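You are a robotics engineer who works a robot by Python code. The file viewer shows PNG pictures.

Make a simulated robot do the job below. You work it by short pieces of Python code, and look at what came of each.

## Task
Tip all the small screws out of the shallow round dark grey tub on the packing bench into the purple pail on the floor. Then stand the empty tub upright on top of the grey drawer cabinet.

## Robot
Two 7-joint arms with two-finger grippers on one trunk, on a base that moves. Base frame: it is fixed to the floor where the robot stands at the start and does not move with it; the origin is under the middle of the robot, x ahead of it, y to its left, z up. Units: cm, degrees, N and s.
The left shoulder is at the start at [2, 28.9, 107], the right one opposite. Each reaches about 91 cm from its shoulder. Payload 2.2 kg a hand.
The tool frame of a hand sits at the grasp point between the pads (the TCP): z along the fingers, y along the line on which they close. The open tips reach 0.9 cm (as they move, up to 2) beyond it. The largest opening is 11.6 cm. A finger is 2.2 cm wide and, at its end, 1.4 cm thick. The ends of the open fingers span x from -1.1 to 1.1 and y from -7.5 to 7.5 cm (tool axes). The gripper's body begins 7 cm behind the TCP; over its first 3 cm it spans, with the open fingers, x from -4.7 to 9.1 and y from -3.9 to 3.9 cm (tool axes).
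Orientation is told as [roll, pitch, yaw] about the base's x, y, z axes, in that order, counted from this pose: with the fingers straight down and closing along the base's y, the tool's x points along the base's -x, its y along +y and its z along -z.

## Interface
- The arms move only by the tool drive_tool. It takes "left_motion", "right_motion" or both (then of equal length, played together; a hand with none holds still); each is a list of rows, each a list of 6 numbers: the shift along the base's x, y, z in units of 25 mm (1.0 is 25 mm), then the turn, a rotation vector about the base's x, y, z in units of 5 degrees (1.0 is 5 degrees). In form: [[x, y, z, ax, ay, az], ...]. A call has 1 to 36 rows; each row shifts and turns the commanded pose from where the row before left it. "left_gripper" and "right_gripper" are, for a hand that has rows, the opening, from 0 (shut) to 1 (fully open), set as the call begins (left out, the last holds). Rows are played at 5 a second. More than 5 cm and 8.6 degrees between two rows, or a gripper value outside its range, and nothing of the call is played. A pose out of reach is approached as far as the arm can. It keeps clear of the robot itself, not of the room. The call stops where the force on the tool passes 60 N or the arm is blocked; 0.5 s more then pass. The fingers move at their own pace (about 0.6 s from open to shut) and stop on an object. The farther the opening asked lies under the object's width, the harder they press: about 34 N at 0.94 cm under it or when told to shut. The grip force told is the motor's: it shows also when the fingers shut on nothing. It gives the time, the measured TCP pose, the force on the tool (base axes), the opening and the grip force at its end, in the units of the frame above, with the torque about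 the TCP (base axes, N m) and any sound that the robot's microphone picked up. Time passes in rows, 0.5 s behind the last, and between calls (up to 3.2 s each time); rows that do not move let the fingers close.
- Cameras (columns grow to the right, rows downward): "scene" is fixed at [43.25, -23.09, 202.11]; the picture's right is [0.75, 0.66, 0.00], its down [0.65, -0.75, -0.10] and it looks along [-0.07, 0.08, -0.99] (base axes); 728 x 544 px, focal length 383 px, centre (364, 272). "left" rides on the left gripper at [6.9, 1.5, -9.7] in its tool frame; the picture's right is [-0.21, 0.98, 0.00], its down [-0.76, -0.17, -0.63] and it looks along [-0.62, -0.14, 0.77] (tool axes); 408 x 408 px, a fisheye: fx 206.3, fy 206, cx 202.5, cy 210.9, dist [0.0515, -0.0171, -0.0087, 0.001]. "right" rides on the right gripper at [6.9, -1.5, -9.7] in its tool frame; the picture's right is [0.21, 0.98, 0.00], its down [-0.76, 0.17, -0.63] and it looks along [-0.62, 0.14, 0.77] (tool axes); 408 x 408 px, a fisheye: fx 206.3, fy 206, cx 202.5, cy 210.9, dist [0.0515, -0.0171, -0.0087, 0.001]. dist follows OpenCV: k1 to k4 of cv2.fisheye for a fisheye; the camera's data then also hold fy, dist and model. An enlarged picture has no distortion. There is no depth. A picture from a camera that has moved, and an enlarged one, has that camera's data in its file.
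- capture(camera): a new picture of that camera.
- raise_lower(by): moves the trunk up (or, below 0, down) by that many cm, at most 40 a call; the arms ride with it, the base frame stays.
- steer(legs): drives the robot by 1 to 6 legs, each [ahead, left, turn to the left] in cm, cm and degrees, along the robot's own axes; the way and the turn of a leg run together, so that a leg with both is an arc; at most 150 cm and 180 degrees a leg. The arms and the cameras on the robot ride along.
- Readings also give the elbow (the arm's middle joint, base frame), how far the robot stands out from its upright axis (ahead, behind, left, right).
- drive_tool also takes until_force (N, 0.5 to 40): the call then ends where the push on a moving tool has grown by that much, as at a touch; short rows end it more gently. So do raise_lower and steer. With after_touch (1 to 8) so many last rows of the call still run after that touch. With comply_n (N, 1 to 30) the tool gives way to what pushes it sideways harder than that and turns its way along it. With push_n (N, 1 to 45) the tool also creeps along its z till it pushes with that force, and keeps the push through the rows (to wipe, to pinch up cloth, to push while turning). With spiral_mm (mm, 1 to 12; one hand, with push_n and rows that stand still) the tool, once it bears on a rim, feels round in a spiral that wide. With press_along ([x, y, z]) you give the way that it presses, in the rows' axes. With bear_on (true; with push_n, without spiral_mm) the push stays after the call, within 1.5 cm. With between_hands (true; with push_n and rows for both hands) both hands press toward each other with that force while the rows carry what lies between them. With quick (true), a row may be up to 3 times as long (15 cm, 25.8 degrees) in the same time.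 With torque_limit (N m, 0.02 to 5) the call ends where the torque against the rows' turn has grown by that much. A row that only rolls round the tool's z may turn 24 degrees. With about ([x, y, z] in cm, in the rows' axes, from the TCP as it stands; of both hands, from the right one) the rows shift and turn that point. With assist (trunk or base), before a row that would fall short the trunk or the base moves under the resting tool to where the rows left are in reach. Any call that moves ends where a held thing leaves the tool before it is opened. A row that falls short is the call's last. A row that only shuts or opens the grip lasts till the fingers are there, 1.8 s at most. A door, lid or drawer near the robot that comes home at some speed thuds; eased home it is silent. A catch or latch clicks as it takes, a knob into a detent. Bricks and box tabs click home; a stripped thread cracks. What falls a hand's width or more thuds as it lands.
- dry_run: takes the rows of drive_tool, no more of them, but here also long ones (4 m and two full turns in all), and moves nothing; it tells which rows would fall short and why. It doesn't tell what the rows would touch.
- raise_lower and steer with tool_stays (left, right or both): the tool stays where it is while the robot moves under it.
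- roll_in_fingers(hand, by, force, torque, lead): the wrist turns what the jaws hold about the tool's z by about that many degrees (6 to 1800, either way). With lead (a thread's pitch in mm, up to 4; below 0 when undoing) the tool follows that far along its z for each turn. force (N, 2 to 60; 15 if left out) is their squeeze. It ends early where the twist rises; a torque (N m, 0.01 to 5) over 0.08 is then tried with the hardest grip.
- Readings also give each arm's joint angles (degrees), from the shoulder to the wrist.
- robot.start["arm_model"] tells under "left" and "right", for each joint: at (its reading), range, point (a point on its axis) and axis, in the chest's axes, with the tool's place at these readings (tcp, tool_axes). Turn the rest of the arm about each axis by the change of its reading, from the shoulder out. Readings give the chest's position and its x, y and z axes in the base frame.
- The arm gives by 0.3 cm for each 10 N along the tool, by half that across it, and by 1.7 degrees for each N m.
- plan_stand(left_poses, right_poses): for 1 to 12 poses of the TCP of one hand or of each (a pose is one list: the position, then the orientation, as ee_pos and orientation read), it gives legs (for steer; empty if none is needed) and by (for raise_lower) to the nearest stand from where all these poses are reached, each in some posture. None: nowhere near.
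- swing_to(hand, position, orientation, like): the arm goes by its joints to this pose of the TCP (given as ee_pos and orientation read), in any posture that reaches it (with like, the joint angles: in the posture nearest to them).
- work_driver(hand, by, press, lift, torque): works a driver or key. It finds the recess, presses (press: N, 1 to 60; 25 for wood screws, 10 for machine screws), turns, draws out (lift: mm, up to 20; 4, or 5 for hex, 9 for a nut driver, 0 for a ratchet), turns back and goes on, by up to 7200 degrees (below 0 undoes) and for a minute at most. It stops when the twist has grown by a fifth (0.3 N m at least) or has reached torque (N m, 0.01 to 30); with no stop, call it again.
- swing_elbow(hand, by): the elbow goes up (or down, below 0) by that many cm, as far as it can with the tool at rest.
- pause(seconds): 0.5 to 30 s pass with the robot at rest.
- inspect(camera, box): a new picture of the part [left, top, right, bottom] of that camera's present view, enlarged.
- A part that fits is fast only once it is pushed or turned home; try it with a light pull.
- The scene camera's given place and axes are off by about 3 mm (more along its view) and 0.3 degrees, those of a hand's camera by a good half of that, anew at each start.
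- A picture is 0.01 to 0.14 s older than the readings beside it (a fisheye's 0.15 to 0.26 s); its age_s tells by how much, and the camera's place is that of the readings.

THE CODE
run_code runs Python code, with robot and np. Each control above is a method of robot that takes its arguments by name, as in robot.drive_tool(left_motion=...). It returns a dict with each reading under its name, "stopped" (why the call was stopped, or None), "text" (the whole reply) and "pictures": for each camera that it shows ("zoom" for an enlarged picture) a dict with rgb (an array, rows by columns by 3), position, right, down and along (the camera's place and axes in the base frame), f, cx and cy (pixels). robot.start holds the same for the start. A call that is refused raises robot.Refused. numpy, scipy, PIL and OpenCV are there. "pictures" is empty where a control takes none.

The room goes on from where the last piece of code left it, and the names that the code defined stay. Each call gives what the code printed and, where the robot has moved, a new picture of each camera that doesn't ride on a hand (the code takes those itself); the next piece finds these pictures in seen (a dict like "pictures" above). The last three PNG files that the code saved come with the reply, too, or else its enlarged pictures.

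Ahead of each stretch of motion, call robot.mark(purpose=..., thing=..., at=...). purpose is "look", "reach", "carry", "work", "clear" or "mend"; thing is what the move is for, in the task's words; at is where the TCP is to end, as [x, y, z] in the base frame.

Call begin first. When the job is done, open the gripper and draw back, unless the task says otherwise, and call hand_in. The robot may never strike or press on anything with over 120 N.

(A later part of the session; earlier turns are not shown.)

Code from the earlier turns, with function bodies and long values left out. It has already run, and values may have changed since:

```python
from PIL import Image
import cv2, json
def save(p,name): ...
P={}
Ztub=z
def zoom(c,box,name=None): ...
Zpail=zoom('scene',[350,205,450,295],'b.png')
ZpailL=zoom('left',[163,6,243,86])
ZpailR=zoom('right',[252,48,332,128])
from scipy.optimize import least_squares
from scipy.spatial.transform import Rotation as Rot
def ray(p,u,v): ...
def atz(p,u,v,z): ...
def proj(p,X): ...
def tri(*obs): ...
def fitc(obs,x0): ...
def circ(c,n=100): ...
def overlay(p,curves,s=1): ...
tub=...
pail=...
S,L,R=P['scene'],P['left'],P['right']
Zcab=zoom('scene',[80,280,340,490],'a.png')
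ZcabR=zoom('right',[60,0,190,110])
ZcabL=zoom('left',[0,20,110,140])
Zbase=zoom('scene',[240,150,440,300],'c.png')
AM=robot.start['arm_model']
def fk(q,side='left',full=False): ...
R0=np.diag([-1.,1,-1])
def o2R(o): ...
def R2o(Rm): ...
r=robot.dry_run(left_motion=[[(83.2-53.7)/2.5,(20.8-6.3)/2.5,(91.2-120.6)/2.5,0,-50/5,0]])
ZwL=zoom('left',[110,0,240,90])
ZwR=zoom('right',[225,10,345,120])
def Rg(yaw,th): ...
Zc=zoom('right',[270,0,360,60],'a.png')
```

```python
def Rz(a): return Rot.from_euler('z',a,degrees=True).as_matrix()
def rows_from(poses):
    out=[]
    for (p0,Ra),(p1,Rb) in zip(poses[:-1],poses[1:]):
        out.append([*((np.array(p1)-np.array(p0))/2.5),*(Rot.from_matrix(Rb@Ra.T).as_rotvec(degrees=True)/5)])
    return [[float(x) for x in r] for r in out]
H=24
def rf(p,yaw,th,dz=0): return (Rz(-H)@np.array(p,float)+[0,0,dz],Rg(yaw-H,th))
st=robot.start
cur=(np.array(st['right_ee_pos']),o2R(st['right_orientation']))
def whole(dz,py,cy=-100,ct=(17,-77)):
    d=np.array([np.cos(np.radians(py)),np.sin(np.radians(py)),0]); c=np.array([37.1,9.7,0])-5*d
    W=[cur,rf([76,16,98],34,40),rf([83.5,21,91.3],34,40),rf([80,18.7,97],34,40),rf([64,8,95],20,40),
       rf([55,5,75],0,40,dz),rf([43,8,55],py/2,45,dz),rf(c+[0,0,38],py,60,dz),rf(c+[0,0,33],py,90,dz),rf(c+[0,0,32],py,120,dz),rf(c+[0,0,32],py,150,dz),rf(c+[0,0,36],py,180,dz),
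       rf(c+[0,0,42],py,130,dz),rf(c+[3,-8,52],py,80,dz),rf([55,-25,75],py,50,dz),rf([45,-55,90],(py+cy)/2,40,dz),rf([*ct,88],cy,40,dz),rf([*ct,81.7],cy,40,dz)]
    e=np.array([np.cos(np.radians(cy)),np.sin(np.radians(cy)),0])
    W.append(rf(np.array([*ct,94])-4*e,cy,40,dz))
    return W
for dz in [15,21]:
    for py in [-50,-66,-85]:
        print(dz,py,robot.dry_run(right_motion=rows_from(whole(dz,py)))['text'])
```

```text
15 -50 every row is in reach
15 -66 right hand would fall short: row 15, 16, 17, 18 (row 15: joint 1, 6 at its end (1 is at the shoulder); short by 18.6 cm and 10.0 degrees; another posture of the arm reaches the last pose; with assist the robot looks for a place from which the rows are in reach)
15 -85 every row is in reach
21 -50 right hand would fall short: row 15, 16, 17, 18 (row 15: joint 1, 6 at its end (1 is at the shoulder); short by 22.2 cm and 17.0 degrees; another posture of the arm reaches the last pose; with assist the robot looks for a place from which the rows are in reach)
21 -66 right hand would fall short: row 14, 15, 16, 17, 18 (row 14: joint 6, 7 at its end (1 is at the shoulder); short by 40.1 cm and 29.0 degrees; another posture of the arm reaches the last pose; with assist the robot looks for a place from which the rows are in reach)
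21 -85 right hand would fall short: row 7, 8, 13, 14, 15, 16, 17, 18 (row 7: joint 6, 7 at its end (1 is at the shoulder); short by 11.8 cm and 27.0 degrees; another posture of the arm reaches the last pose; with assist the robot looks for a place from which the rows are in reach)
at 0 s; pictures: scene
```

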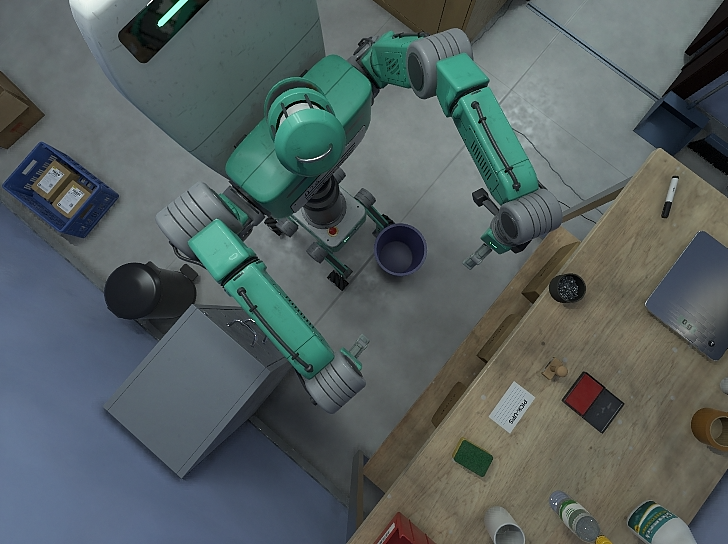

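```python
rng=np.array(AM['right']['range'])
def jac(q):
    m=AM['right'];Rr=np.eye(3);t=np.zeros(3);ax=[];pts=[]
    for i in range(7):
        a=np.array(m['axis'][i]);a=a/np.linalg.norm(a);p=np.array(m['point'][i])
        pts.append(Rr@p+t);ax.append(Rr@a)
        Ri=cv2.Rodrigues(a*np.radians(q[i]-m['at'][i]))[0]
        t=Rr@(p-Ri@p)+t;Rr=Rr@Ri
    pos=Rr@np.array(m['tcp'])+t; Rt=Rr@np.array(m['tool_axes']).T
    ax=np.array(ax);pts=np.array(pts)
    return pos,Rt,np.vstack([np.cross(ax,pos-pts).T/30,ax.T]),pts
def ik(q,p,Rt,it=4):
    q=np.array(q,float)
    for _ in range(it):
        pos,Rc,J,pts=jac(q)
        e=np.r_[(p-pos)/30,Rot.from_matrix(Rt@Rc.T).as_rotvec()]
        Jp=J.T@np.linalg.inv(J@J.T+1e-4*np.eye(6))
        g=np.clip(rng[:,0]+15-q,0,None)-np.clip(q-rng[:,1]+15,0,None)
        q=np.clip(q+np.degrees(Jp@e)+0.1*(np.eye(7)-Jp@J)@g,rng[:,0],rng[:,1])
    return q,np.linalg.norm(e),pts
def interp(a,b,s):
    rv=Rot.from_matrix(b[1]@a[1].T).as_rotvec()
    return (np.array(a[0])*(1-s)+np.array(b[0])*s,Rot.from_rotvec(rv*s).as_matrix()@a[1])
def simulate(W,q,cp,cR=np.eye(3),show=True):
    for i,(a,b) in enumerate(zip(W[:-1],W[1:])):
        n=int(max(np.linalg.norm(b[0]-a[0])/1.5,Rot.from_matrix(b[1]@a[1].T).magnitude()*57.3/3))+1
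        for s in np.arange(1,n+1)/n:
            p,Rt=interp(a,b,s); q,e,pts=ik(q,cR.T@(p-cp),cR.T@Rt)
        if show: print(i+1,np.round(q),round(e,3),'elbow',np.round(cR@pts[3]+cp),'wrist',np.round(cR@pts[5]+cp))
    return q
simulate(whole(15,-66),st['right_joint angles'],np.array(st['chest position']))
```

```text
1 [130.  -8.   6.  75.  11.  -5. -10.] 0.0 elbow [ 31. -24. 128.] wrist [ 60. -19. 111.]
2 [106. -11.  -2.  38.  10. -18.  -6.] 0.0 elbow [ 37. -22. 114.] wrist [ 69. -18. 105.]
3 [121. -10.   3.  59.  11. -12.  -8.] 0.0 elbow [ 34. -23. 123.] wrist [ 65. -18. 110.]
4 [146. -18.   4. 110.  22.  14.  -0.] 0.0 elbow [ 24. -17. 134.] wrist [ 46. -18. 108.]
5 [147. -23.  17. 121.  68.  32. -21.] 0.006 elbow [ 22. -14. 133.] wrist [ 38. -11. 103.]
6 [105. -19.  35.  99.  88.  73. -10.] 0.0 elbow [ 35. -15. 114.] wrist [35.  2. 85.]
7 [ 70. -18.  46.  61.  88.  78.  -3.] 0.0 elbow [ 33. -16.  93.] wrist [38.  9. 71.]
8 [68. -1. 50. 75. 74. 48.  0.] 0.0 elbow [ 35. -26.  92.] wrist [38. -1. 69.]
9 [ 63.  13.  53.  79.  72.  17. -11.] 0.0 elbow [ 33. -35.  89.] wrist [ 38. -12.  65.]
10 [  30.   22.  101.   66.  125.   31. -103.] 0.0 elbow [ 20. -40.  77.] wrist [ 38. -19.  57.]
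11 [  21.   13.  123.   46.  144.   64. -134.] 0.0 elbow [ 16. -34.  74.] wrist [ 38. -22.  51.]
12 [ 67.  25.  62.  96.  71.  18. -13.] 0.0 elbow [ 33. -42.  92.] wrist [ 38. -15.  73.]
13 [ 88.  14.  59. 108.  79.  70.   7.] 0.0 elbow [ 38. -35. 105.] wrist [37. -6. 87.]
14 [127.  53.  42. 124.  81. 100. -28.] 0.0 elbow [ 22. -57. 120.] wrist [ 40. -32. 106.]
15 [169.   3. -51. 132. 102.  35. -56.] 0.0 elbow [ 10. -33. 142.] wrist [ 23. -53. 118.]
16 [ 170.   19. -107.  126.   33.   11.  -13.] 0.097 elbow [  7. -43. 140.] wrist [ -6. -64. 117.]
17 [ 170.   28. -107.  128.   14.   20.   10.] 0.077 elbow [  6. -48. 138.] wrist [ -7. -64. 111.]
18 [ 165.    9. -109.  129.    7.    0.   15.] 0.0 elbow [ 10. -37. 142.] wrist [ -5. -61. 122.]
at 0 s; pictures: none, as the robot has not moved
```

```python
robot.mark(purpose='reach',thing='shallow round dark grey tub',at=[83.5,21,91.3])
r=robot.steer(legs=[[0,0,24]]);print(r['text'])
Z1=zoom('scene',[290,170,450,300],'a.png')
for c in ['left','right']: P[c]=robot.capture(camera=c)['pictures'][c]
Image.fromarray(np.hstack([overlay(P[c],[circ(tub,30),circ(pail,40)],2) for c in ['left','right']])).save('b.png')
```

```text
time_s: 1.8
left_ee_pos: [46.54, 27.54, 120.4]
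left_orientation: [0.1, 0.1, 24.1]
left_wrist_force: [0.5, -0.2, 0.0]
left_moment: [0.0, 0.05, 0.02]
left_opening: 11.44
left_grasp_force: 0.1
left_joint angles: [147.9, -10.5, 25.1, 51.8, -5.0, -94.8, 26.3]
left_elbow: [12.63, 28.87, 135.66]
right_ee_pos: [57.11, -12.21, 119.6]
right_orientation: [0.1, 0.0, 24.0]
right_wrist_force: [-0.5, 0.1, -1.1]
right_moment: [-0.01, -0.03, 0.01]
right_opening: 11.47
right_grasp_force: 0.1
right_joint angles: [166.7, 0.2, -8.3, 83.9, 1.8, -82.9, -8.3]
right_elbow: [24.14, -21.38, 141.58]
trunk travel left (down, up): [-21.3, 27.7]
robot x, y, heading: [-0.13, 0.04, 24.1]
stands out: [58.9, 30.7, 35.4, 41.9]
chest position: [0.48, 0.01, 106.82]
chest axes: [[0.9136, 0.4067, -0.0038], [-0.4067, 0.9136, 0.0014], [0.004, 0.0003, 1.0]]
at 2 s; pictures: scene, a.png, b.png
```

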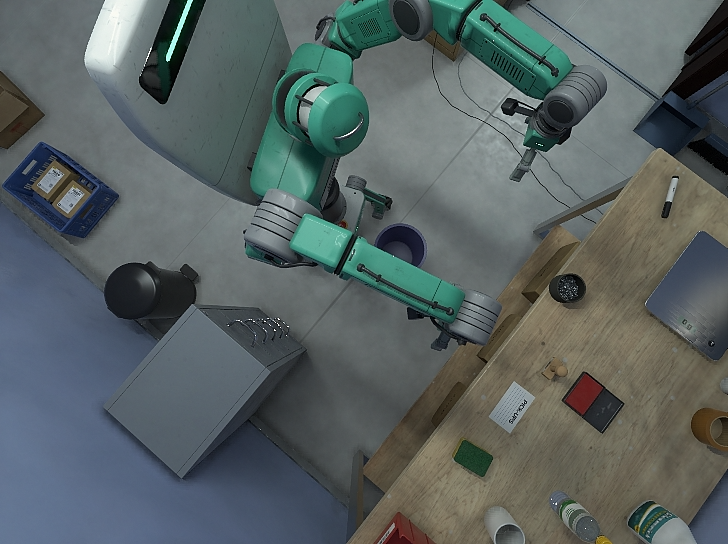

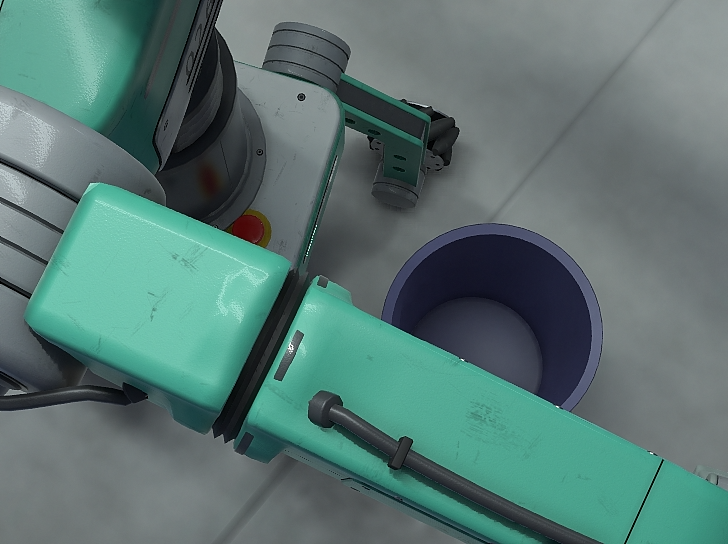

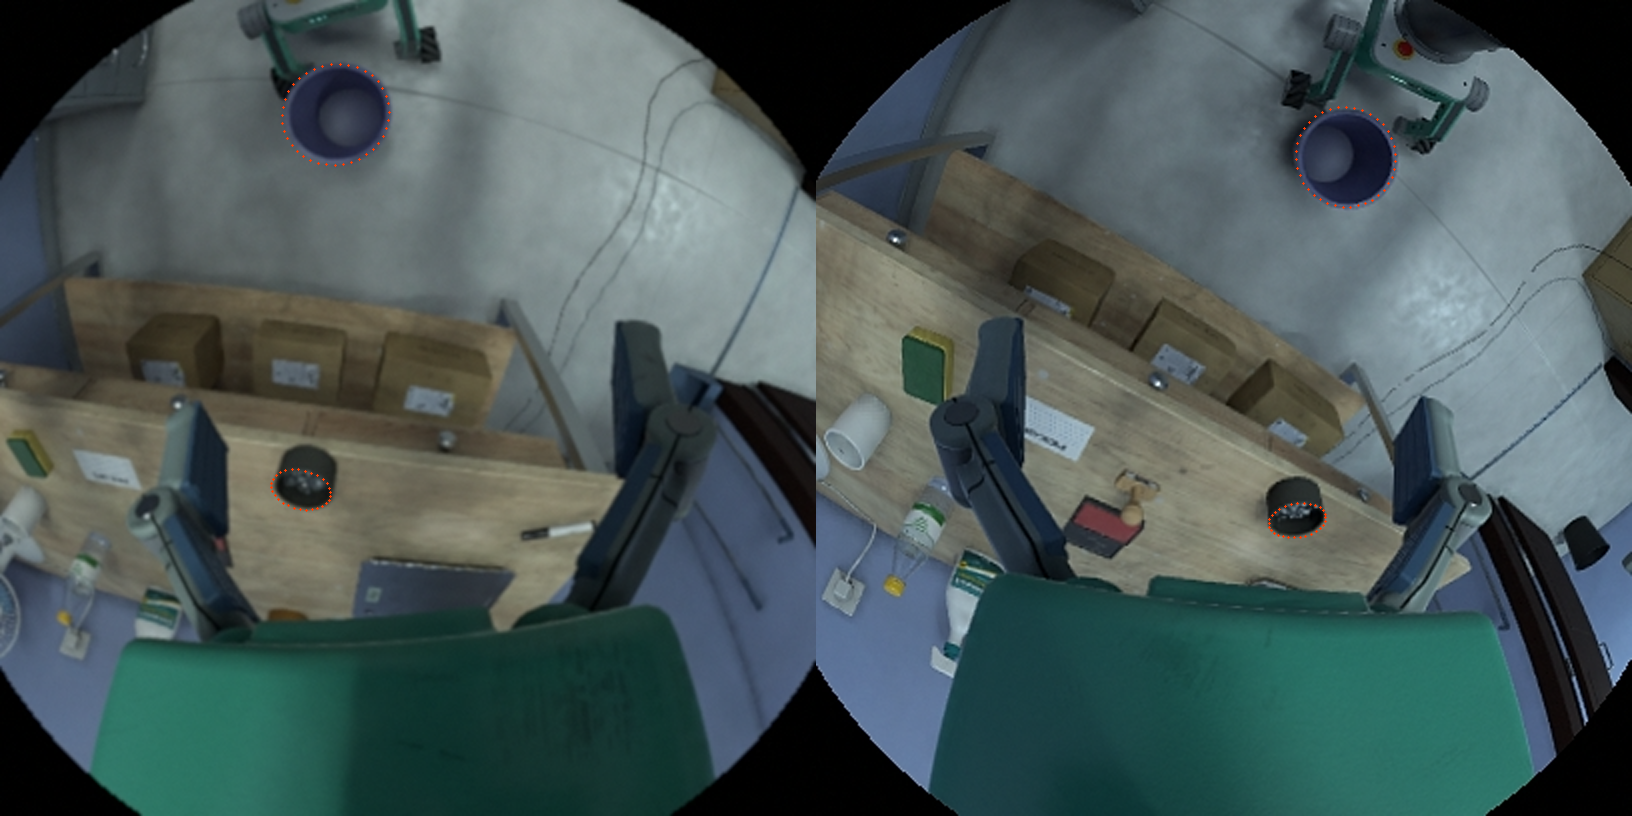

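```python
last=r
def zoomat(c,X,half,name=None):
    u,v=proj(P[c],X)[0]; return zoom(c,[int(u-half),int(v-half),int(u+half),int(v+half)],name)
TL=zoomat('left',tub[:3]-[0,0,2.5],28);TR=zoomat('right',tub[:3]-[0,0,2.5],28)
PL=zoomat('left',pail[:3],36);PR=zoomat('right',pail[:3],36)
Image.fromarray(np.hstack([overlay(z,[circ(tub,50),circ(tub-[0,0,5.2,0],50)],2) for z in [TL,TR]])).save('a.png')
Image.fromarray(np.hstack([overlay(z,[circ(pail,50)],2) for z in [PL,PR]])).save('b.png')
```

```text
at 2 s; pictures: a.png, b.png
```

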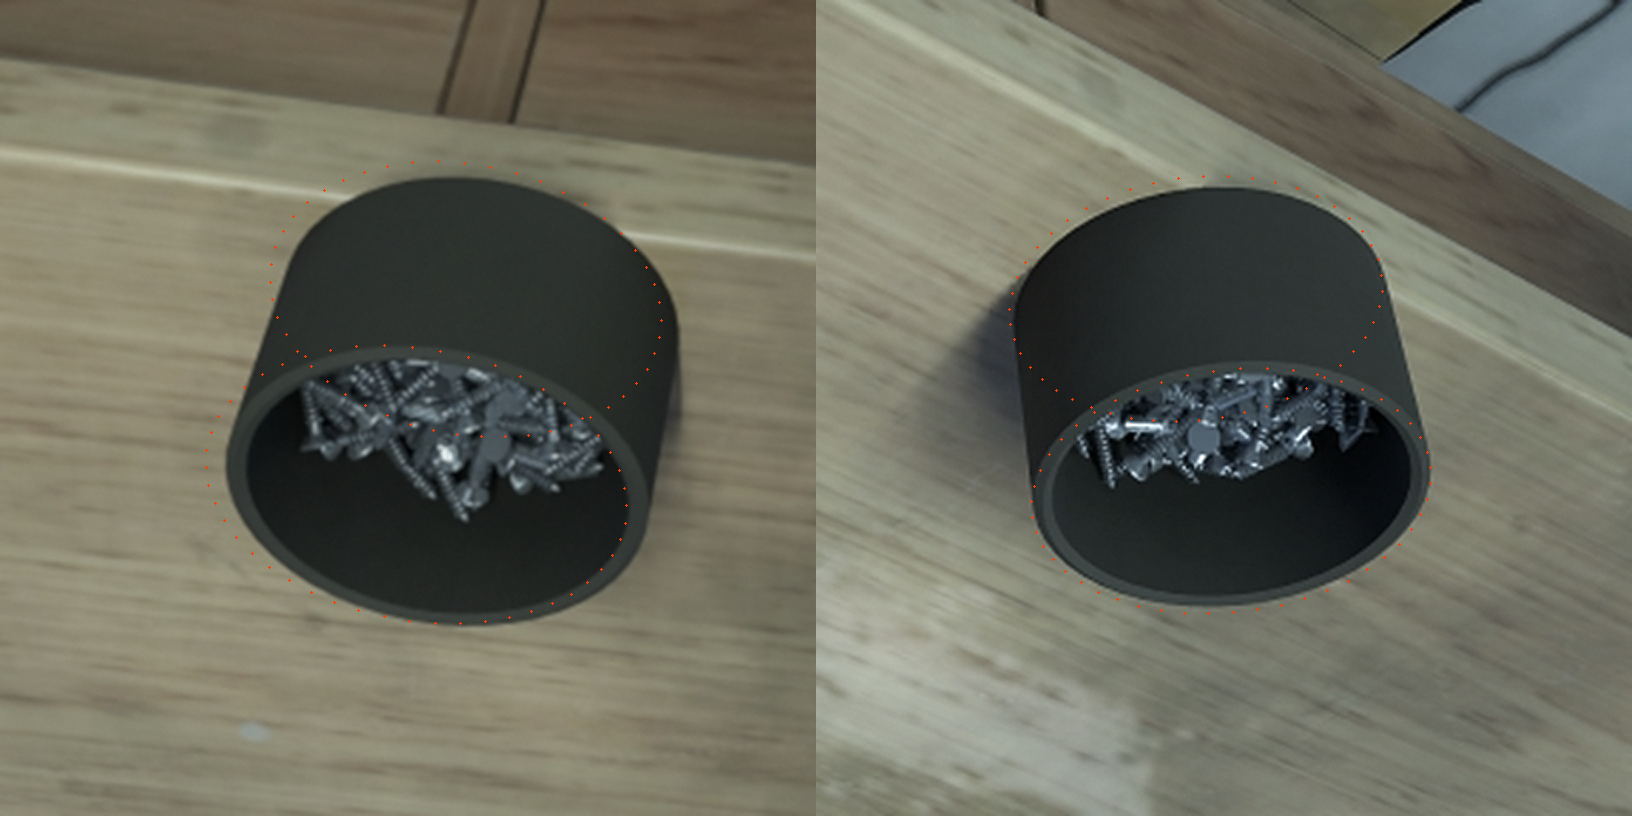

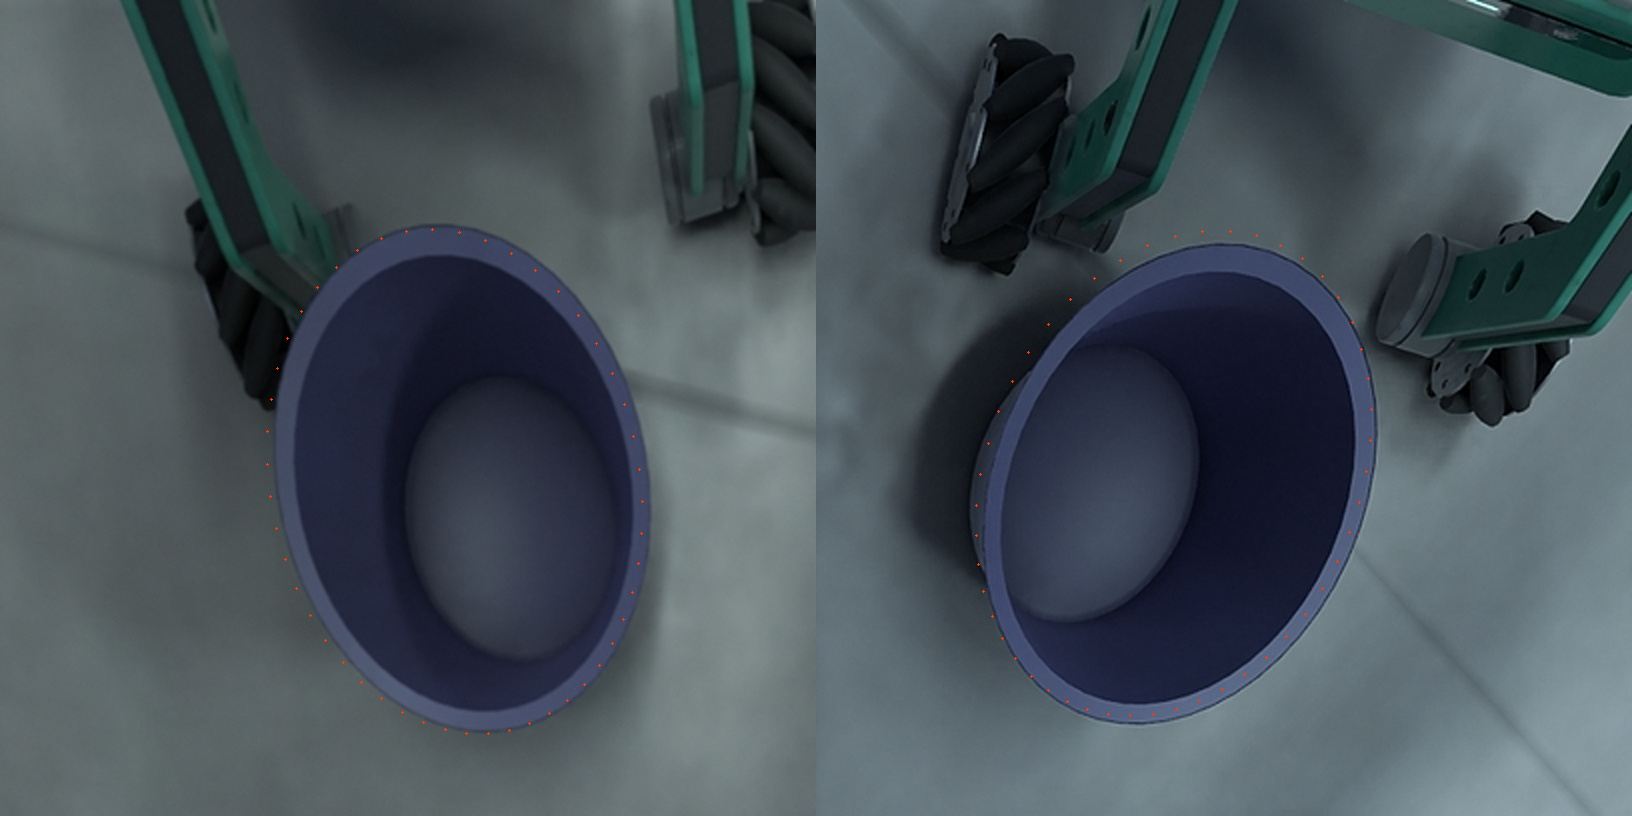

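```python
from scipy.interpolate import PchipInterpolator
def curpose(): return (np.array(last['right_ee_pos']),o2R(last['right_orientation']))
def path(keys,v=3.0,w=6.0,ramp=3,n=None,start=None):
    # keys: [x,y,z,yaw,th]; the first is replaced by the present pose
    K=np.array(keys,float); c=start or curpose(); K[0,:3]=c[0]
    d=np.diff(K,axis=0); seg=np.maximum(np.linalg.norm(d[:,:3],axis=1)/v,np.linalg.norm(d[:,3:],axis=1)/w)
    T=np.r_[0,np.cumsum(seg)]; f=PchipInterpolator(T,K)
    n=n or int(np.ceil(T[-1]+ramp))
    i=np.arange(n); sp=np.minimum(1,np.minimum(i+1,n-i)/(ramp+1)); s=np.cumsum(sp)/sp.sum()*T[-1]
    err=Rot.from_matrix(c[1]@Rg(*K[0,3:]).T).as_rotvec()
    return [c]+[(k[:3],Rot.from_rotvec(err*(1-t/T[-1])).as_matrix()@Rg(k[3],k[4])) for t,k in zip(s,f(s))]
def brief(r):
    print('\n'.join(l for l in r['text'].split('\n') if not l.startswith(('left_','stands','chest axes'))), '| stopped:',r['stopped'])
def go(W,**kw):
    global last
    rows=rows_from(W); last=robot.drive_tool(right_motion=rows,**kw); print(len(rows),'rows'); brief(last); return last
YG=33.7; dG=np.array([np.cos(np.radians(YG)),np.sin(np.radians(YG)),0])
G=np.array([83.2,20.85,91.45])+0.3*dG; zG=Rg(YG,40)[:,2]
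pre=G-9*zG
W=path([[0,0,0,24,90],[*(G-17*zG+[1,-2,1.5]),32,47],[*pre,YG,40]])
t=robot.dry_run(right_motion=rows_from(W+[(G,Rg(YG,40))]))['text'];print(t,pre)
if t.startswith('every'):
    robot.mark(purpose='reach',thing='shallow round dark grey tub',at=G.tolist())
    go(W,right_gripper=1.0)
    for c in ['left','right']: P[c]=robot.capture(camera=c)['pictures'][c]
    tub=np.array([83.2,20.85,93.55,4.12])
    Image.fromarray(np.hstack([overlay(P[c],[circ(tub,40),circ(tub-[0,0,5,0],40)],2) for c in ['left','right']])).save('b.png')
```

```text
every row is in reach [77.71 17.19 97.24]
18 rows
time_s: 6.5
right_ee_pos: [77.57, 17.1, 97.31]
right_orientation: [0.1, -49.9, 33.4]
right_wrist_force: [0.0, 0.8, -0.2]
right_moment: [-0.02, 0.05, 0.0]
right_opening: 11.47
right_grasp_force: 0.0
right_joint angles: [128.3, -8.9, 4.6, 70.8, 8.5, -6.9, -6.8]
right_elbow: [38.81, -7.94, 126.57]
right joints allow a turn about the tool's z of: [140.0, -230.0]
trunk travel left (down, up): [-21.3, 27.7]
robot x, y, heading: [-0.13, 0.05, 24.1]
chest position: [0.5, 0.13, 106.92] | stopped: None
at 7 s; pictures: scene, b.png
```

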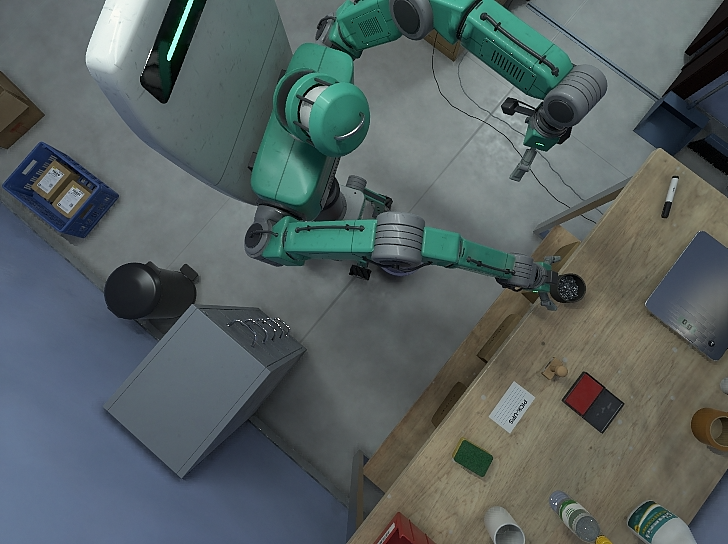

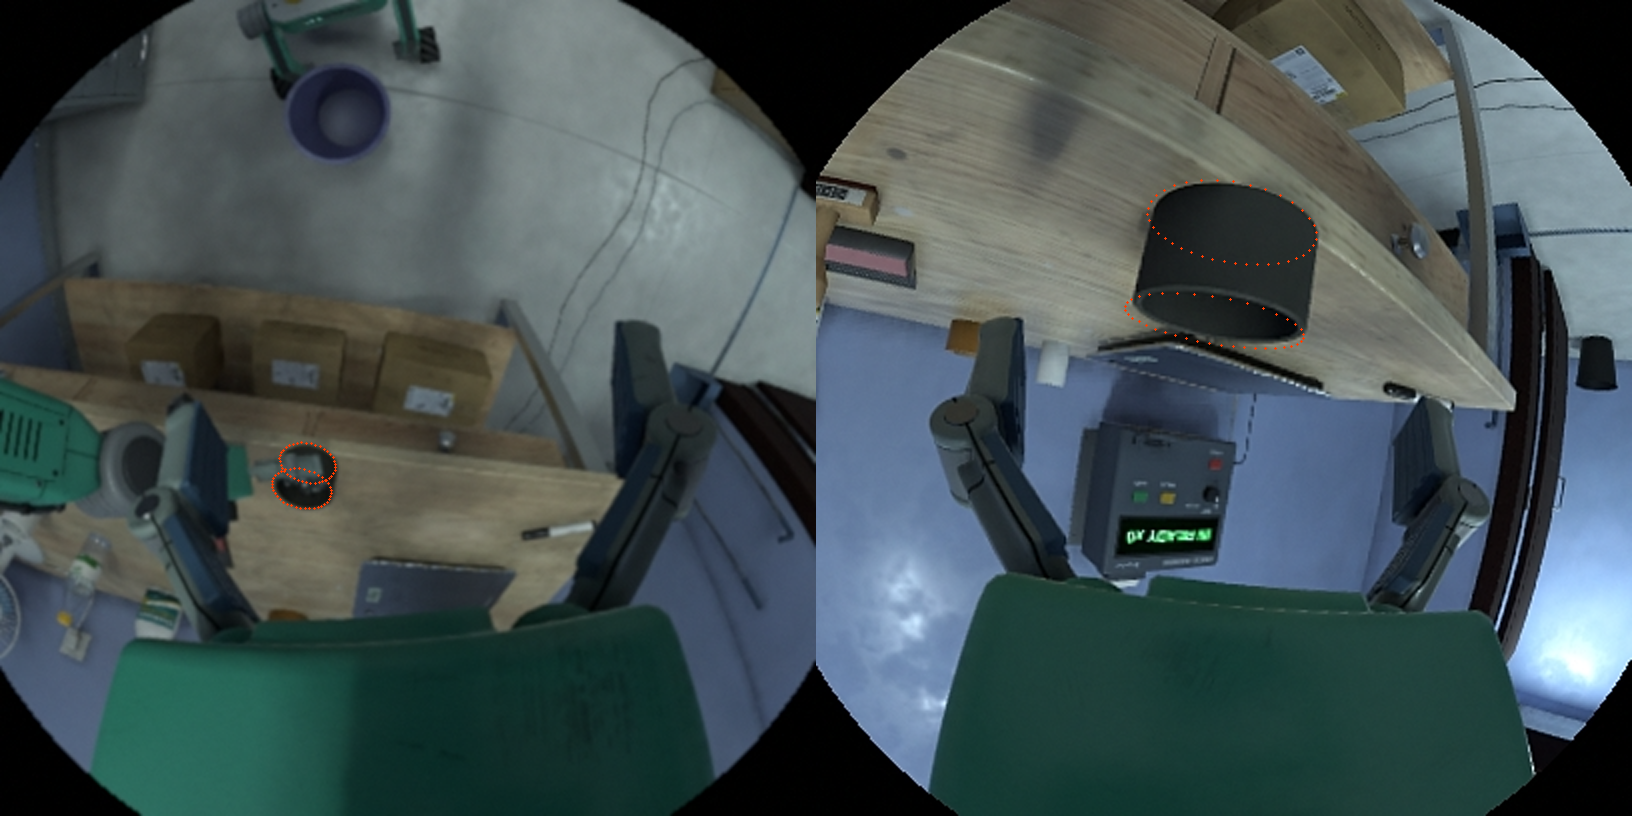

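```python
TR2=zoomat('right',tub[:3]-[0,0,2.5],56)
Image.fromarray(overlay(TR2,[circ(tub,50),circ(tub-[0,0,5,0],50)],2)).save('a.png')
```

```text
at 7 s; pictures: a.png
```

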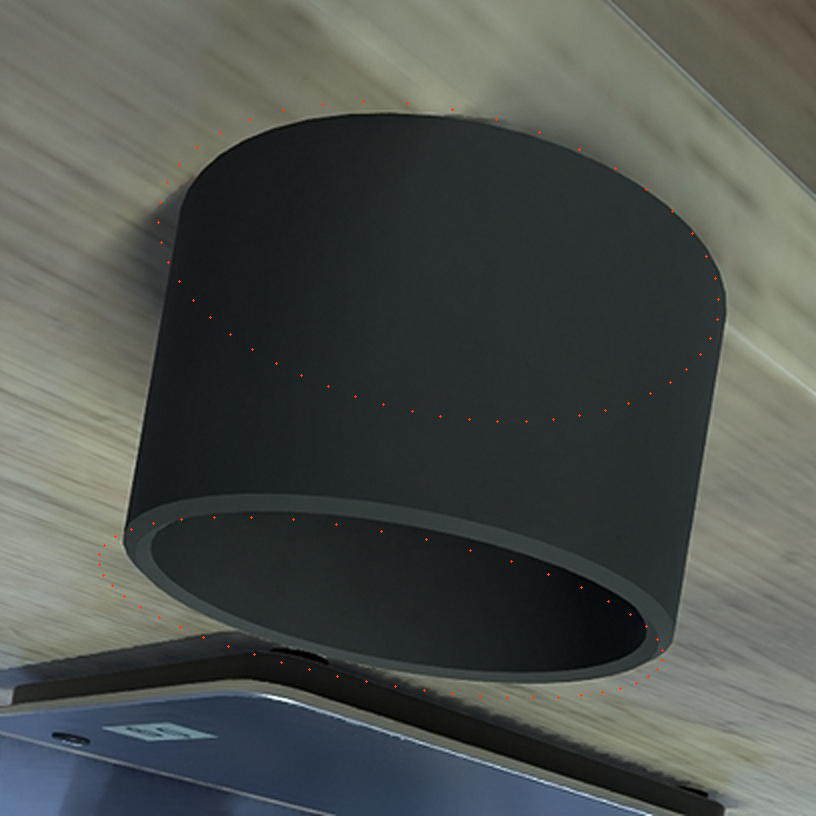

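```python
h=lambda pts,o=0:[((u-o)/2,v/2) for u,v in pts]
obs_top=[(TR2,h([(123,541),(180,501),(280,493),(400,505),(520,535),(620,581),(675,642),(620,676),(530,682),(400,669),(270,638),(170,593)])),
 (TR,h([(1034,500),(1431,465),(1215,606),(1260,361),(1130,388),(1350,575)],816)),
 (Ztub,[(390,153),(523,275),(405,397),(279,265)])]
obs_bot=[(TR2,h([(190,185),(270,127),(380,113),(500,125),(620,171),(700,240),(727,305)])),(TR,h([(1230,187),(1100,212),(1340,218),(1030,272)],816))]
def res(x):
    out=[]
    for obs,z in [(obs_top,x[2]),(obs_bot,x[4])]:
        for p,pts in obs:
            C=proj(p,circ([x[0],x[1],z,x[3]],400)).astype(np.float32)
            D=np.linalg.norm(p['position']-x[:3])/p['f']
            out+=[cv2.pointPolygonTest(C,(float(u),float(v)),True)*D for u,v in pts]
    return np.array(out)
f=least_squares(res,[*tub,88.55],diff_step=1e-4);print(f.x,f.fun)
pail,e=fitc([(Zpail,[(367,111),(527,270),(367,428),(206,270)]),(ZpailL,[(200,118),(286,235),(205,357),(116,235)]),(ZpailR,[(612-408,144),(673-408,205),(560-408,343),(503-408,275)]),
 (PL,h([(440,224),(651,505),(485,732),(274,450)])),(PR,h([(1225,243),(1377,430),(1135,724),(984,535)],816))],pail);print(pail,e)
```

```text
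[83.25 20.96 93.21  4.12 88.57] [ 0.24  0.06 -0.   -0.03 -0.03  0.02 -0.13 -0.08 -0.03  0.01  0.03  0.11 -0.05  0.05 -0.09  0.08  0.07 -0.11  0.33  0.1  -0.41 -0.14  0.21  0.07
  0.05 -0.04 -0.08 -0.08 -0.11  0.02 -0.06  0.05 -0.05]
[37.08  9.97 27.34 12.25] [-0.61 -0.24  0.57  0.27 -0.01 -0.03 -0.02  0.05  0.04  0.01 -0.04 -0.12  0.24  0.25 -0.1  -0.1  -0.42  0.27  0.41 -0.41]
at 7 s; pictures: none, as the robot has not moved
```

```python
tub=f.x[:4].copy(); benchz=f.x[4]
G=np.array([83.25,20.98,91.25])+0.3*dG
robot.mark(purpose='reach',thing='shallow round dark grey tub',at=G.tolist())
r=go(path([[0,0,0,YG,40],[*G,YG,40]],v=2.0,ramp=2))
if r['stopped'] is None and np.linalg.norm(np.array(r['right_ee_pos'])-G)<0.7 and np.linalg.norm(r['right_wrist_force'])<4:
    last=robot.drive_tool(right_motion=[[0]*6]*2,right_gripper=0.62);brief(last)
for c in ['left','right']: P[c]=robot.capture(camera=c)['pictures'][c]
Image.fromarray(np.hstack([overlay(P[c],[],2) for c in ['left','right']])).save('b.png')
zoom('scene',[517,250,607,325],'a.png');
```

```text
7 rows
time_s: 8.4
right_ee_pos: [83.42, 21.47, 91.35]
right_orientation: [0.1, -49.9, 33.4]
right_wrist_force: [0.8, 0.5, -0.4]
right_moment: [-0.01, -0.03, 0.0]
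right_opening: 11.47
right_grasp_force: 0.2
right_joint angles: [108.3, -11.2, -1.2, 40.9, 8.3, -17.1, -3.9]
right_elbow: [42.67, -5.07, 115.6]
right joints allow a turn about the tool's z of: [200.0, -200.0]
trunk travel left (down, up): [-21.3, 27.7]
robot x, y, heading: [-0.13, 0.05, 24.1]
chest position: [0.54, 0.15, 106.92] | stopped: None
time_s: 9.3
right_ee_pos: [83.46, 21.31, 91.26]
right_orientation: [-0.3, -49.9, 34.1]
right_wrist_force: [0.4, 0.1, -1.5]
right_mean force: [-0.29, -0.23, 0.21]
right_moment: [0.09, 0.04, -0.02]
right_opening: 8.29
right_grasp_force: 34.0
right_joint angles: [108.0, -11.0, -0.9, 40.3, 8.1, -17.4, -4.5]
right_elbow: [42.46, -5.23, 114.96]
right joints allow a turn about the tool's z of: [200.0, -200.0]
trunk travel left (down, up): [-21.3, 27.7]
robot x, y, heading: [-0.13, 0.05, 24.1]
chest position: [0.55, 0.15, 106.92] | stopped: None
at 9 s; pictures: scene, b.png, a.png
```

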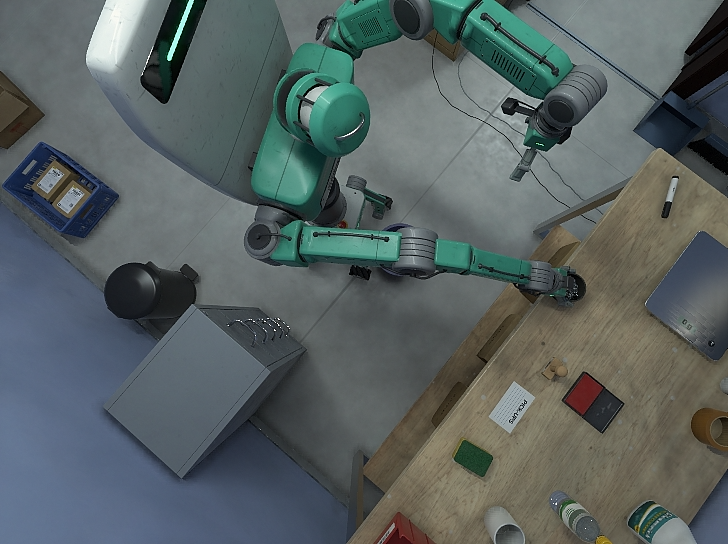

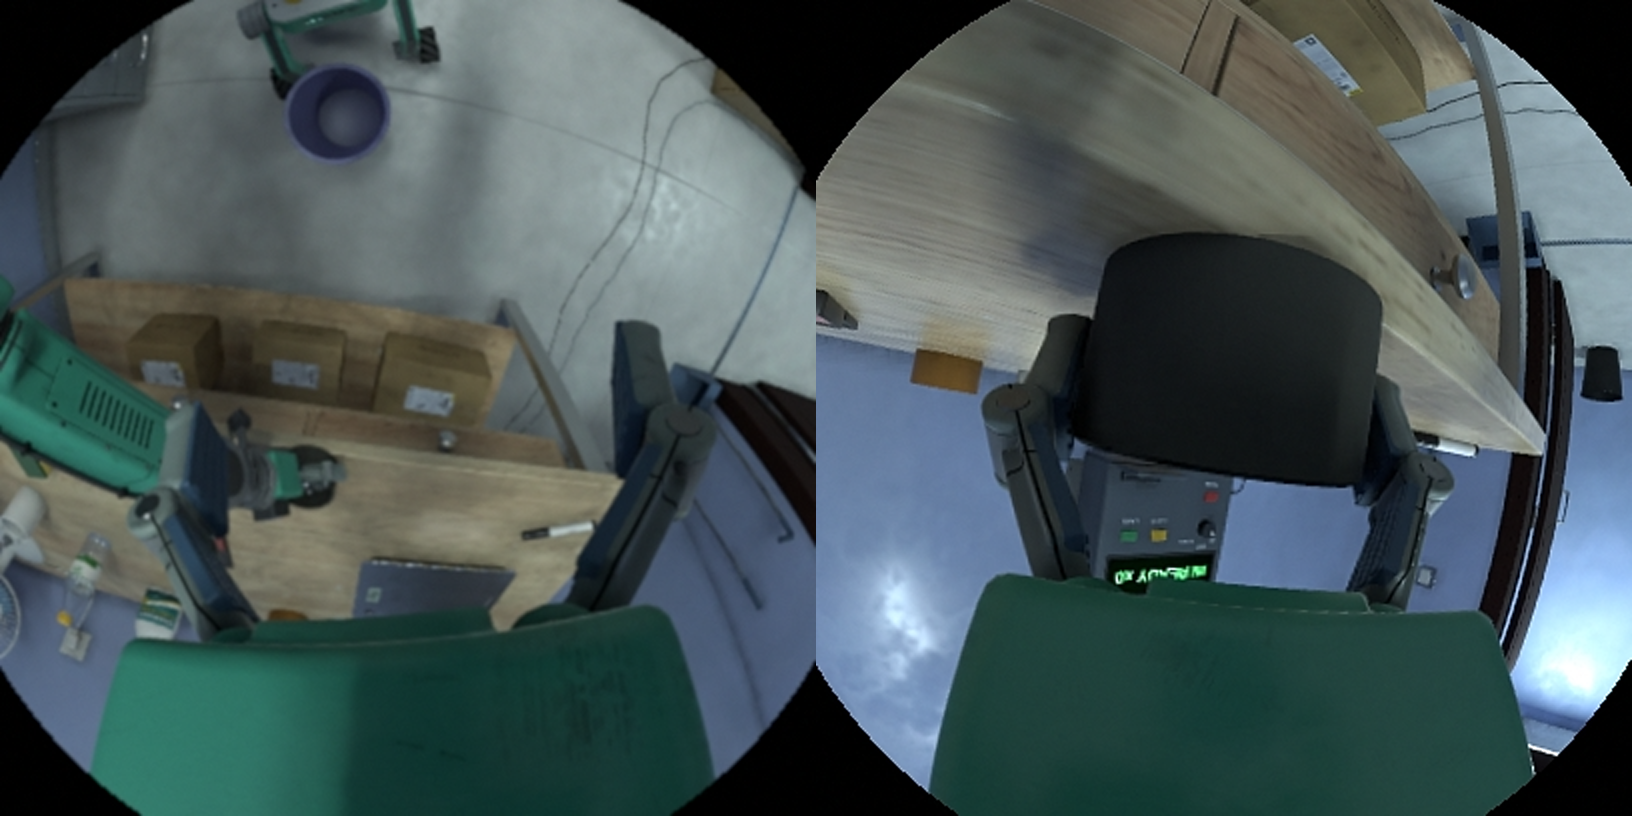

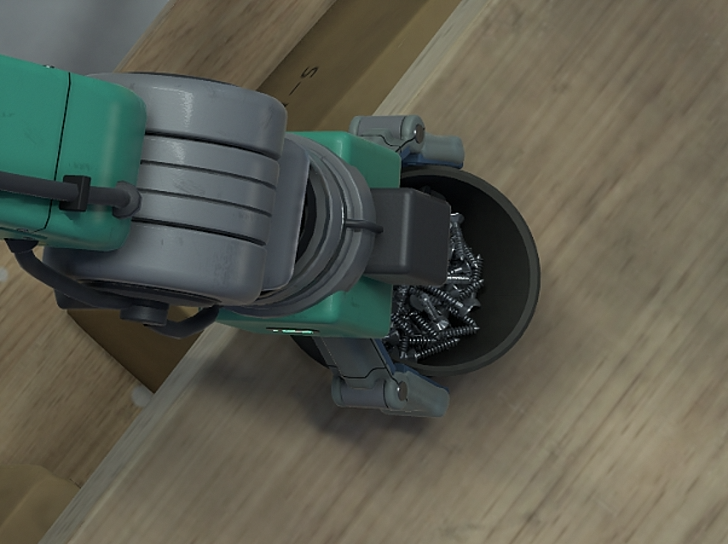

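```python
grasp=last; Pgrasp=P['right']
HL=zoom('left',[100,195,180,275]); HS=zoom('scene',[517,250,607,325])
p,Rt=curpose()
def toolline(x,y,z0,z1): return np.array([p+Rt@[x,y,z] for z in np.arange(z0,z1+.1,1)])
cv=[toolline(-4.7,0,-20,-7),toolline(-7,0,-20,-7),toolline(9.1,0,-14,-7),toolline(0,0,-21,0)]
Image.fromarray(overlay(HL,cv,2)).save('a.png')
PC=np.array([37.15,9.9,0])
def dirv(a): return np.array([np.cos(np.radians(a)),np.sin(np.radians(a)),0])
def carrykeys(py,dz):
    c=PC-3*dirv(py)
    return [[0,0,0,34,40],[*(G-1.5*dG+[0,0,4]),34,40],[68,12,95,25,40],[58,6,83,0,40],[46,7,69,py*0.55,42],[c[0],c[1],41+dz,py,52]]
def pourkeys(py,dz=0):
    d=dirv(py); k=lambda b,z,th:[*(PC-b*d+[0,0,z+dz]),py,th]
    return [k(3,41,52),k(4,34,78),k(4.5,32.5,100),k(4,32.5,125),k(2.5,33.5,150),k(1.5,35.5,167),k(1,37,177)]
cp=np.array(last['chest position']); cR=np.array(last['chest axes']).T
for dz in [15,18,21]:
  for py in [-40,-50,-60,-70,-80]:
    A=path(carrykeys(py,dz),n=14); B=path(pourkeys(py,dz),n=16,start=A[-1])
    print(dz,py,robot.dry_run(right_motion=rows_from(A+B[1:]))['text'][:150], np.round(simulate(A+B[1:],last['right_joint angles'],cp,cR,False)))
```

```text
15 -40 every row is in reach [  38.    4.  104.   18.  145.   92. -137.]
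15 -50 every row is in reach [  31.   15.  110.   39.  146.   77. -132.]
15 -60 every row is in reach [  25.   19.  116.   50.  145.   66. -130.]
15 -70 every row is in reach [ 53.  17.  42.  59.  55. -63.   8.]
15 -80 every row is in reach [ 34.  28.  82.  65.  25. -45.  15.]
18 -40 every row is in reach [  37.   15.  103.   41.  146.   83. -129.]
18 -50 every row is in reach [  31.   20.  108.   52.  147.   72. -127.]
18 -60 every row is in reach [  25.   24.  115.   61.  146.   61. -126.]
18 -70 every row is in reach [ 56.  22.  47.  68.  51. -57.   7.]
18 -80 every row is in reach [ 34.  32.  86.  74.  22. -40.  16.]
21 -40 every row is in reach [  38.   20.  102.   52.  148.   78. -125.]
21 -50 every row is in reach [  32.   25.  107.   61.  147.   67. -123.]
21 -60 every row is in reach [  26.   28.  114.   69.  146.   57. -123.]
21 -70 every row is in reach [ 58.  26.  50.  76.  49. -53.   7.]
21 -80 every row is in reach [ 34.  35.  88.  81.  20. -35.  18.]
at 9 s; pictures: scene, a.png
```

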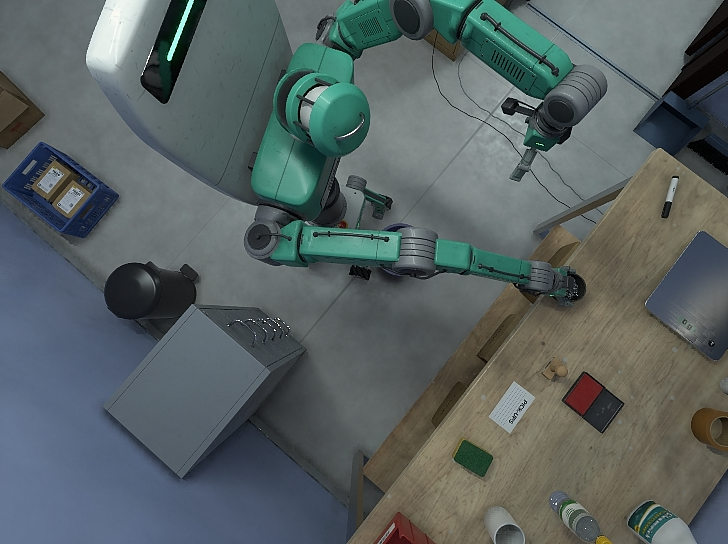

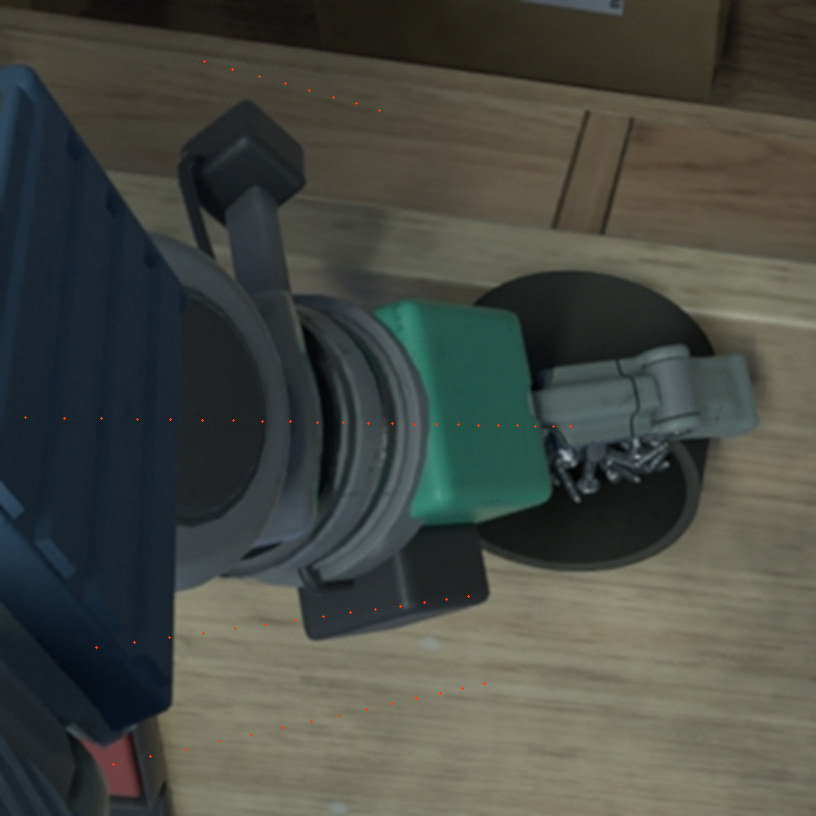

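```python
def pourkeys(py,dz=0):
    d=dirv(py); k=lambda b,z,th:[*(PC-b*d+[0,0,z+dz]),py,th]
    return [k(3,41,52),k(4,34,78),k(4.5,32,100),k(4,31.5,125),k(2.5,32.5,150),k(1.5,34,167),k(1,35.5,177)]
def simq(W,q):
    Q=[np.array(q,float)];E=[]
    for a,b in zip(W[:-1],W[1:]):
        Q.append(simulate([a,b],Q[-1],cp,cR,False)); E.append(cR@jac(Q[-1])[3][3]+cp)
    return np.array(Q),np.array(E)
for dz,py in [(20,-35),(20,-45),(20,-55),(18,-70),(18,-75),(18,-80),(18,-90)]:
    A=path(carrykeys(py,dz),n=14); B=path(pourkeys(py,dz),n=25,start=A[-1])
    Q,E=simq(A+B[1:],last['right_joint angles'])
    print(dz,py,'min',np.round(Q.min(0)),'max',np.round(Q.max(0)),'step',np.round(np.abs(np.diff(Q[14:],axis=0)).max(0)),'minq6',np.abs(Q[14:,5]).min().round(),'elbow',E[-1].round())
```

```text
20 -35 min [  40.  -23.   -1.   36.    8.  -18. -130.] max [142.  22.  99. 113. 147.  88.   1.] step [ 4.  3.  5.  6.  8.  7. 11.] minq6 37.0 elbow [ 37. -20.  79.]
20 -45 min [  35.  -23.   -1.   40.    8.  -18. -127.] max [142.  26. 105. 113. 147.  86.   1.] step [ 5.  3.  6.  5.  8.  6. 13.] minq6 31.0 elbow [ 36. -25.  78.]
20 -55 min [  28.  -23.   -1.   40.    8.  -18. -126.] max [142.  29. 111. 113. 147.  86.   1.] step [ 6.  3.  8.  4. 10.  6. 16.] minq6 23.0 elbow [ 34. -29.  77.]
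18 -70 min [ 54. -23.  -1.  40.   8. -60. -18.] max [142.  20.  55. 114.  95.  87.   8.] step [2. 3. 3. 3. 3. 9. 3.] minq6 1.0 elbow [ 43. -24.  85.]
18 -75 min [ 45. -23.  -1.  40.   8. -50. -19.] max [142.  28.  65. 113.  97.  88.  16.] step [3. 3. 2. 3. 5. 8. 1.] minq6 1.0 elbow [ 40. -29.  82.]
18 -80 min [ 34. -23.  -1.  40.   8. -42. -19.] max [143.  31.  85. 113. 100.  88.  27.] step [4. 4. 4. 3. 7. 7. 3.] minq6 2.0 elbow [ 36. -32.  79.]
18 -90 min [ 11. -23.  -1.  40. -11. -34. -19.] max [143.  32. 119. 114. 103.  89.  48.] step [ 7.  4.  9.  4. 10.  8.  5.] minq6 0.0 elbow [ 27. -35.  74.]
at 9 s; pictures: none, as the robot has not moved
```

```python
py=-72;dz=18
K=carrykeys(py,dz); K[-1][4]=48; K[-2][4]=41
W=path(K,v=3.0,w=6.0,ramp=4); print(len(W))
t=robot.dry_run(right_motion=rows_from(W))['text'];print(t)
if t.startswith('every'):
    robot.mark(purpose='carry',thing='tub of small screws, to the purple pail',at=[K[-1][0],K[-1][1],41.0])
    go(W)
def hands(cv=[],name='b.png'):
    for c in ['left','right']: P[c]=robot.capture(camera=c)['pictures'][c]
    Image.fromarray(np.hstack([overlay(P[c],cv,2) for c in ['left','right']])).save(name)
hands([circ(pail,40)])
```

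```text
30
every row is in reach
29 rows
time_s: 17.0
right_ee_pos: [36.08, 12.89, 59.06]
right_orientation: [0.2, -42.0, -72.1]
right_wrist_force: [0.1, 0.3, -3.2]
right_moment: [0.02, 0.0, -0.01]
right_opening: 8.32
right_grasp_force: 33.7
right_joint angles: [73.8, -18.3, 49.3, 62.0, 92.4, 93.8, 1.1]
right_elbow: [37.56, 0.01, 95.38]
right joints allow a turn about the tool's z of: [170.0, -170.0]
trunk travel left (down, up): [-21.3, 27.7]
robot x, y, heading: [-0.13, 0.05, 24.1]
chest position: [0.33, 0.25, 106.77] | stopped: None
at 17 s; pictures: scene, b.png
```

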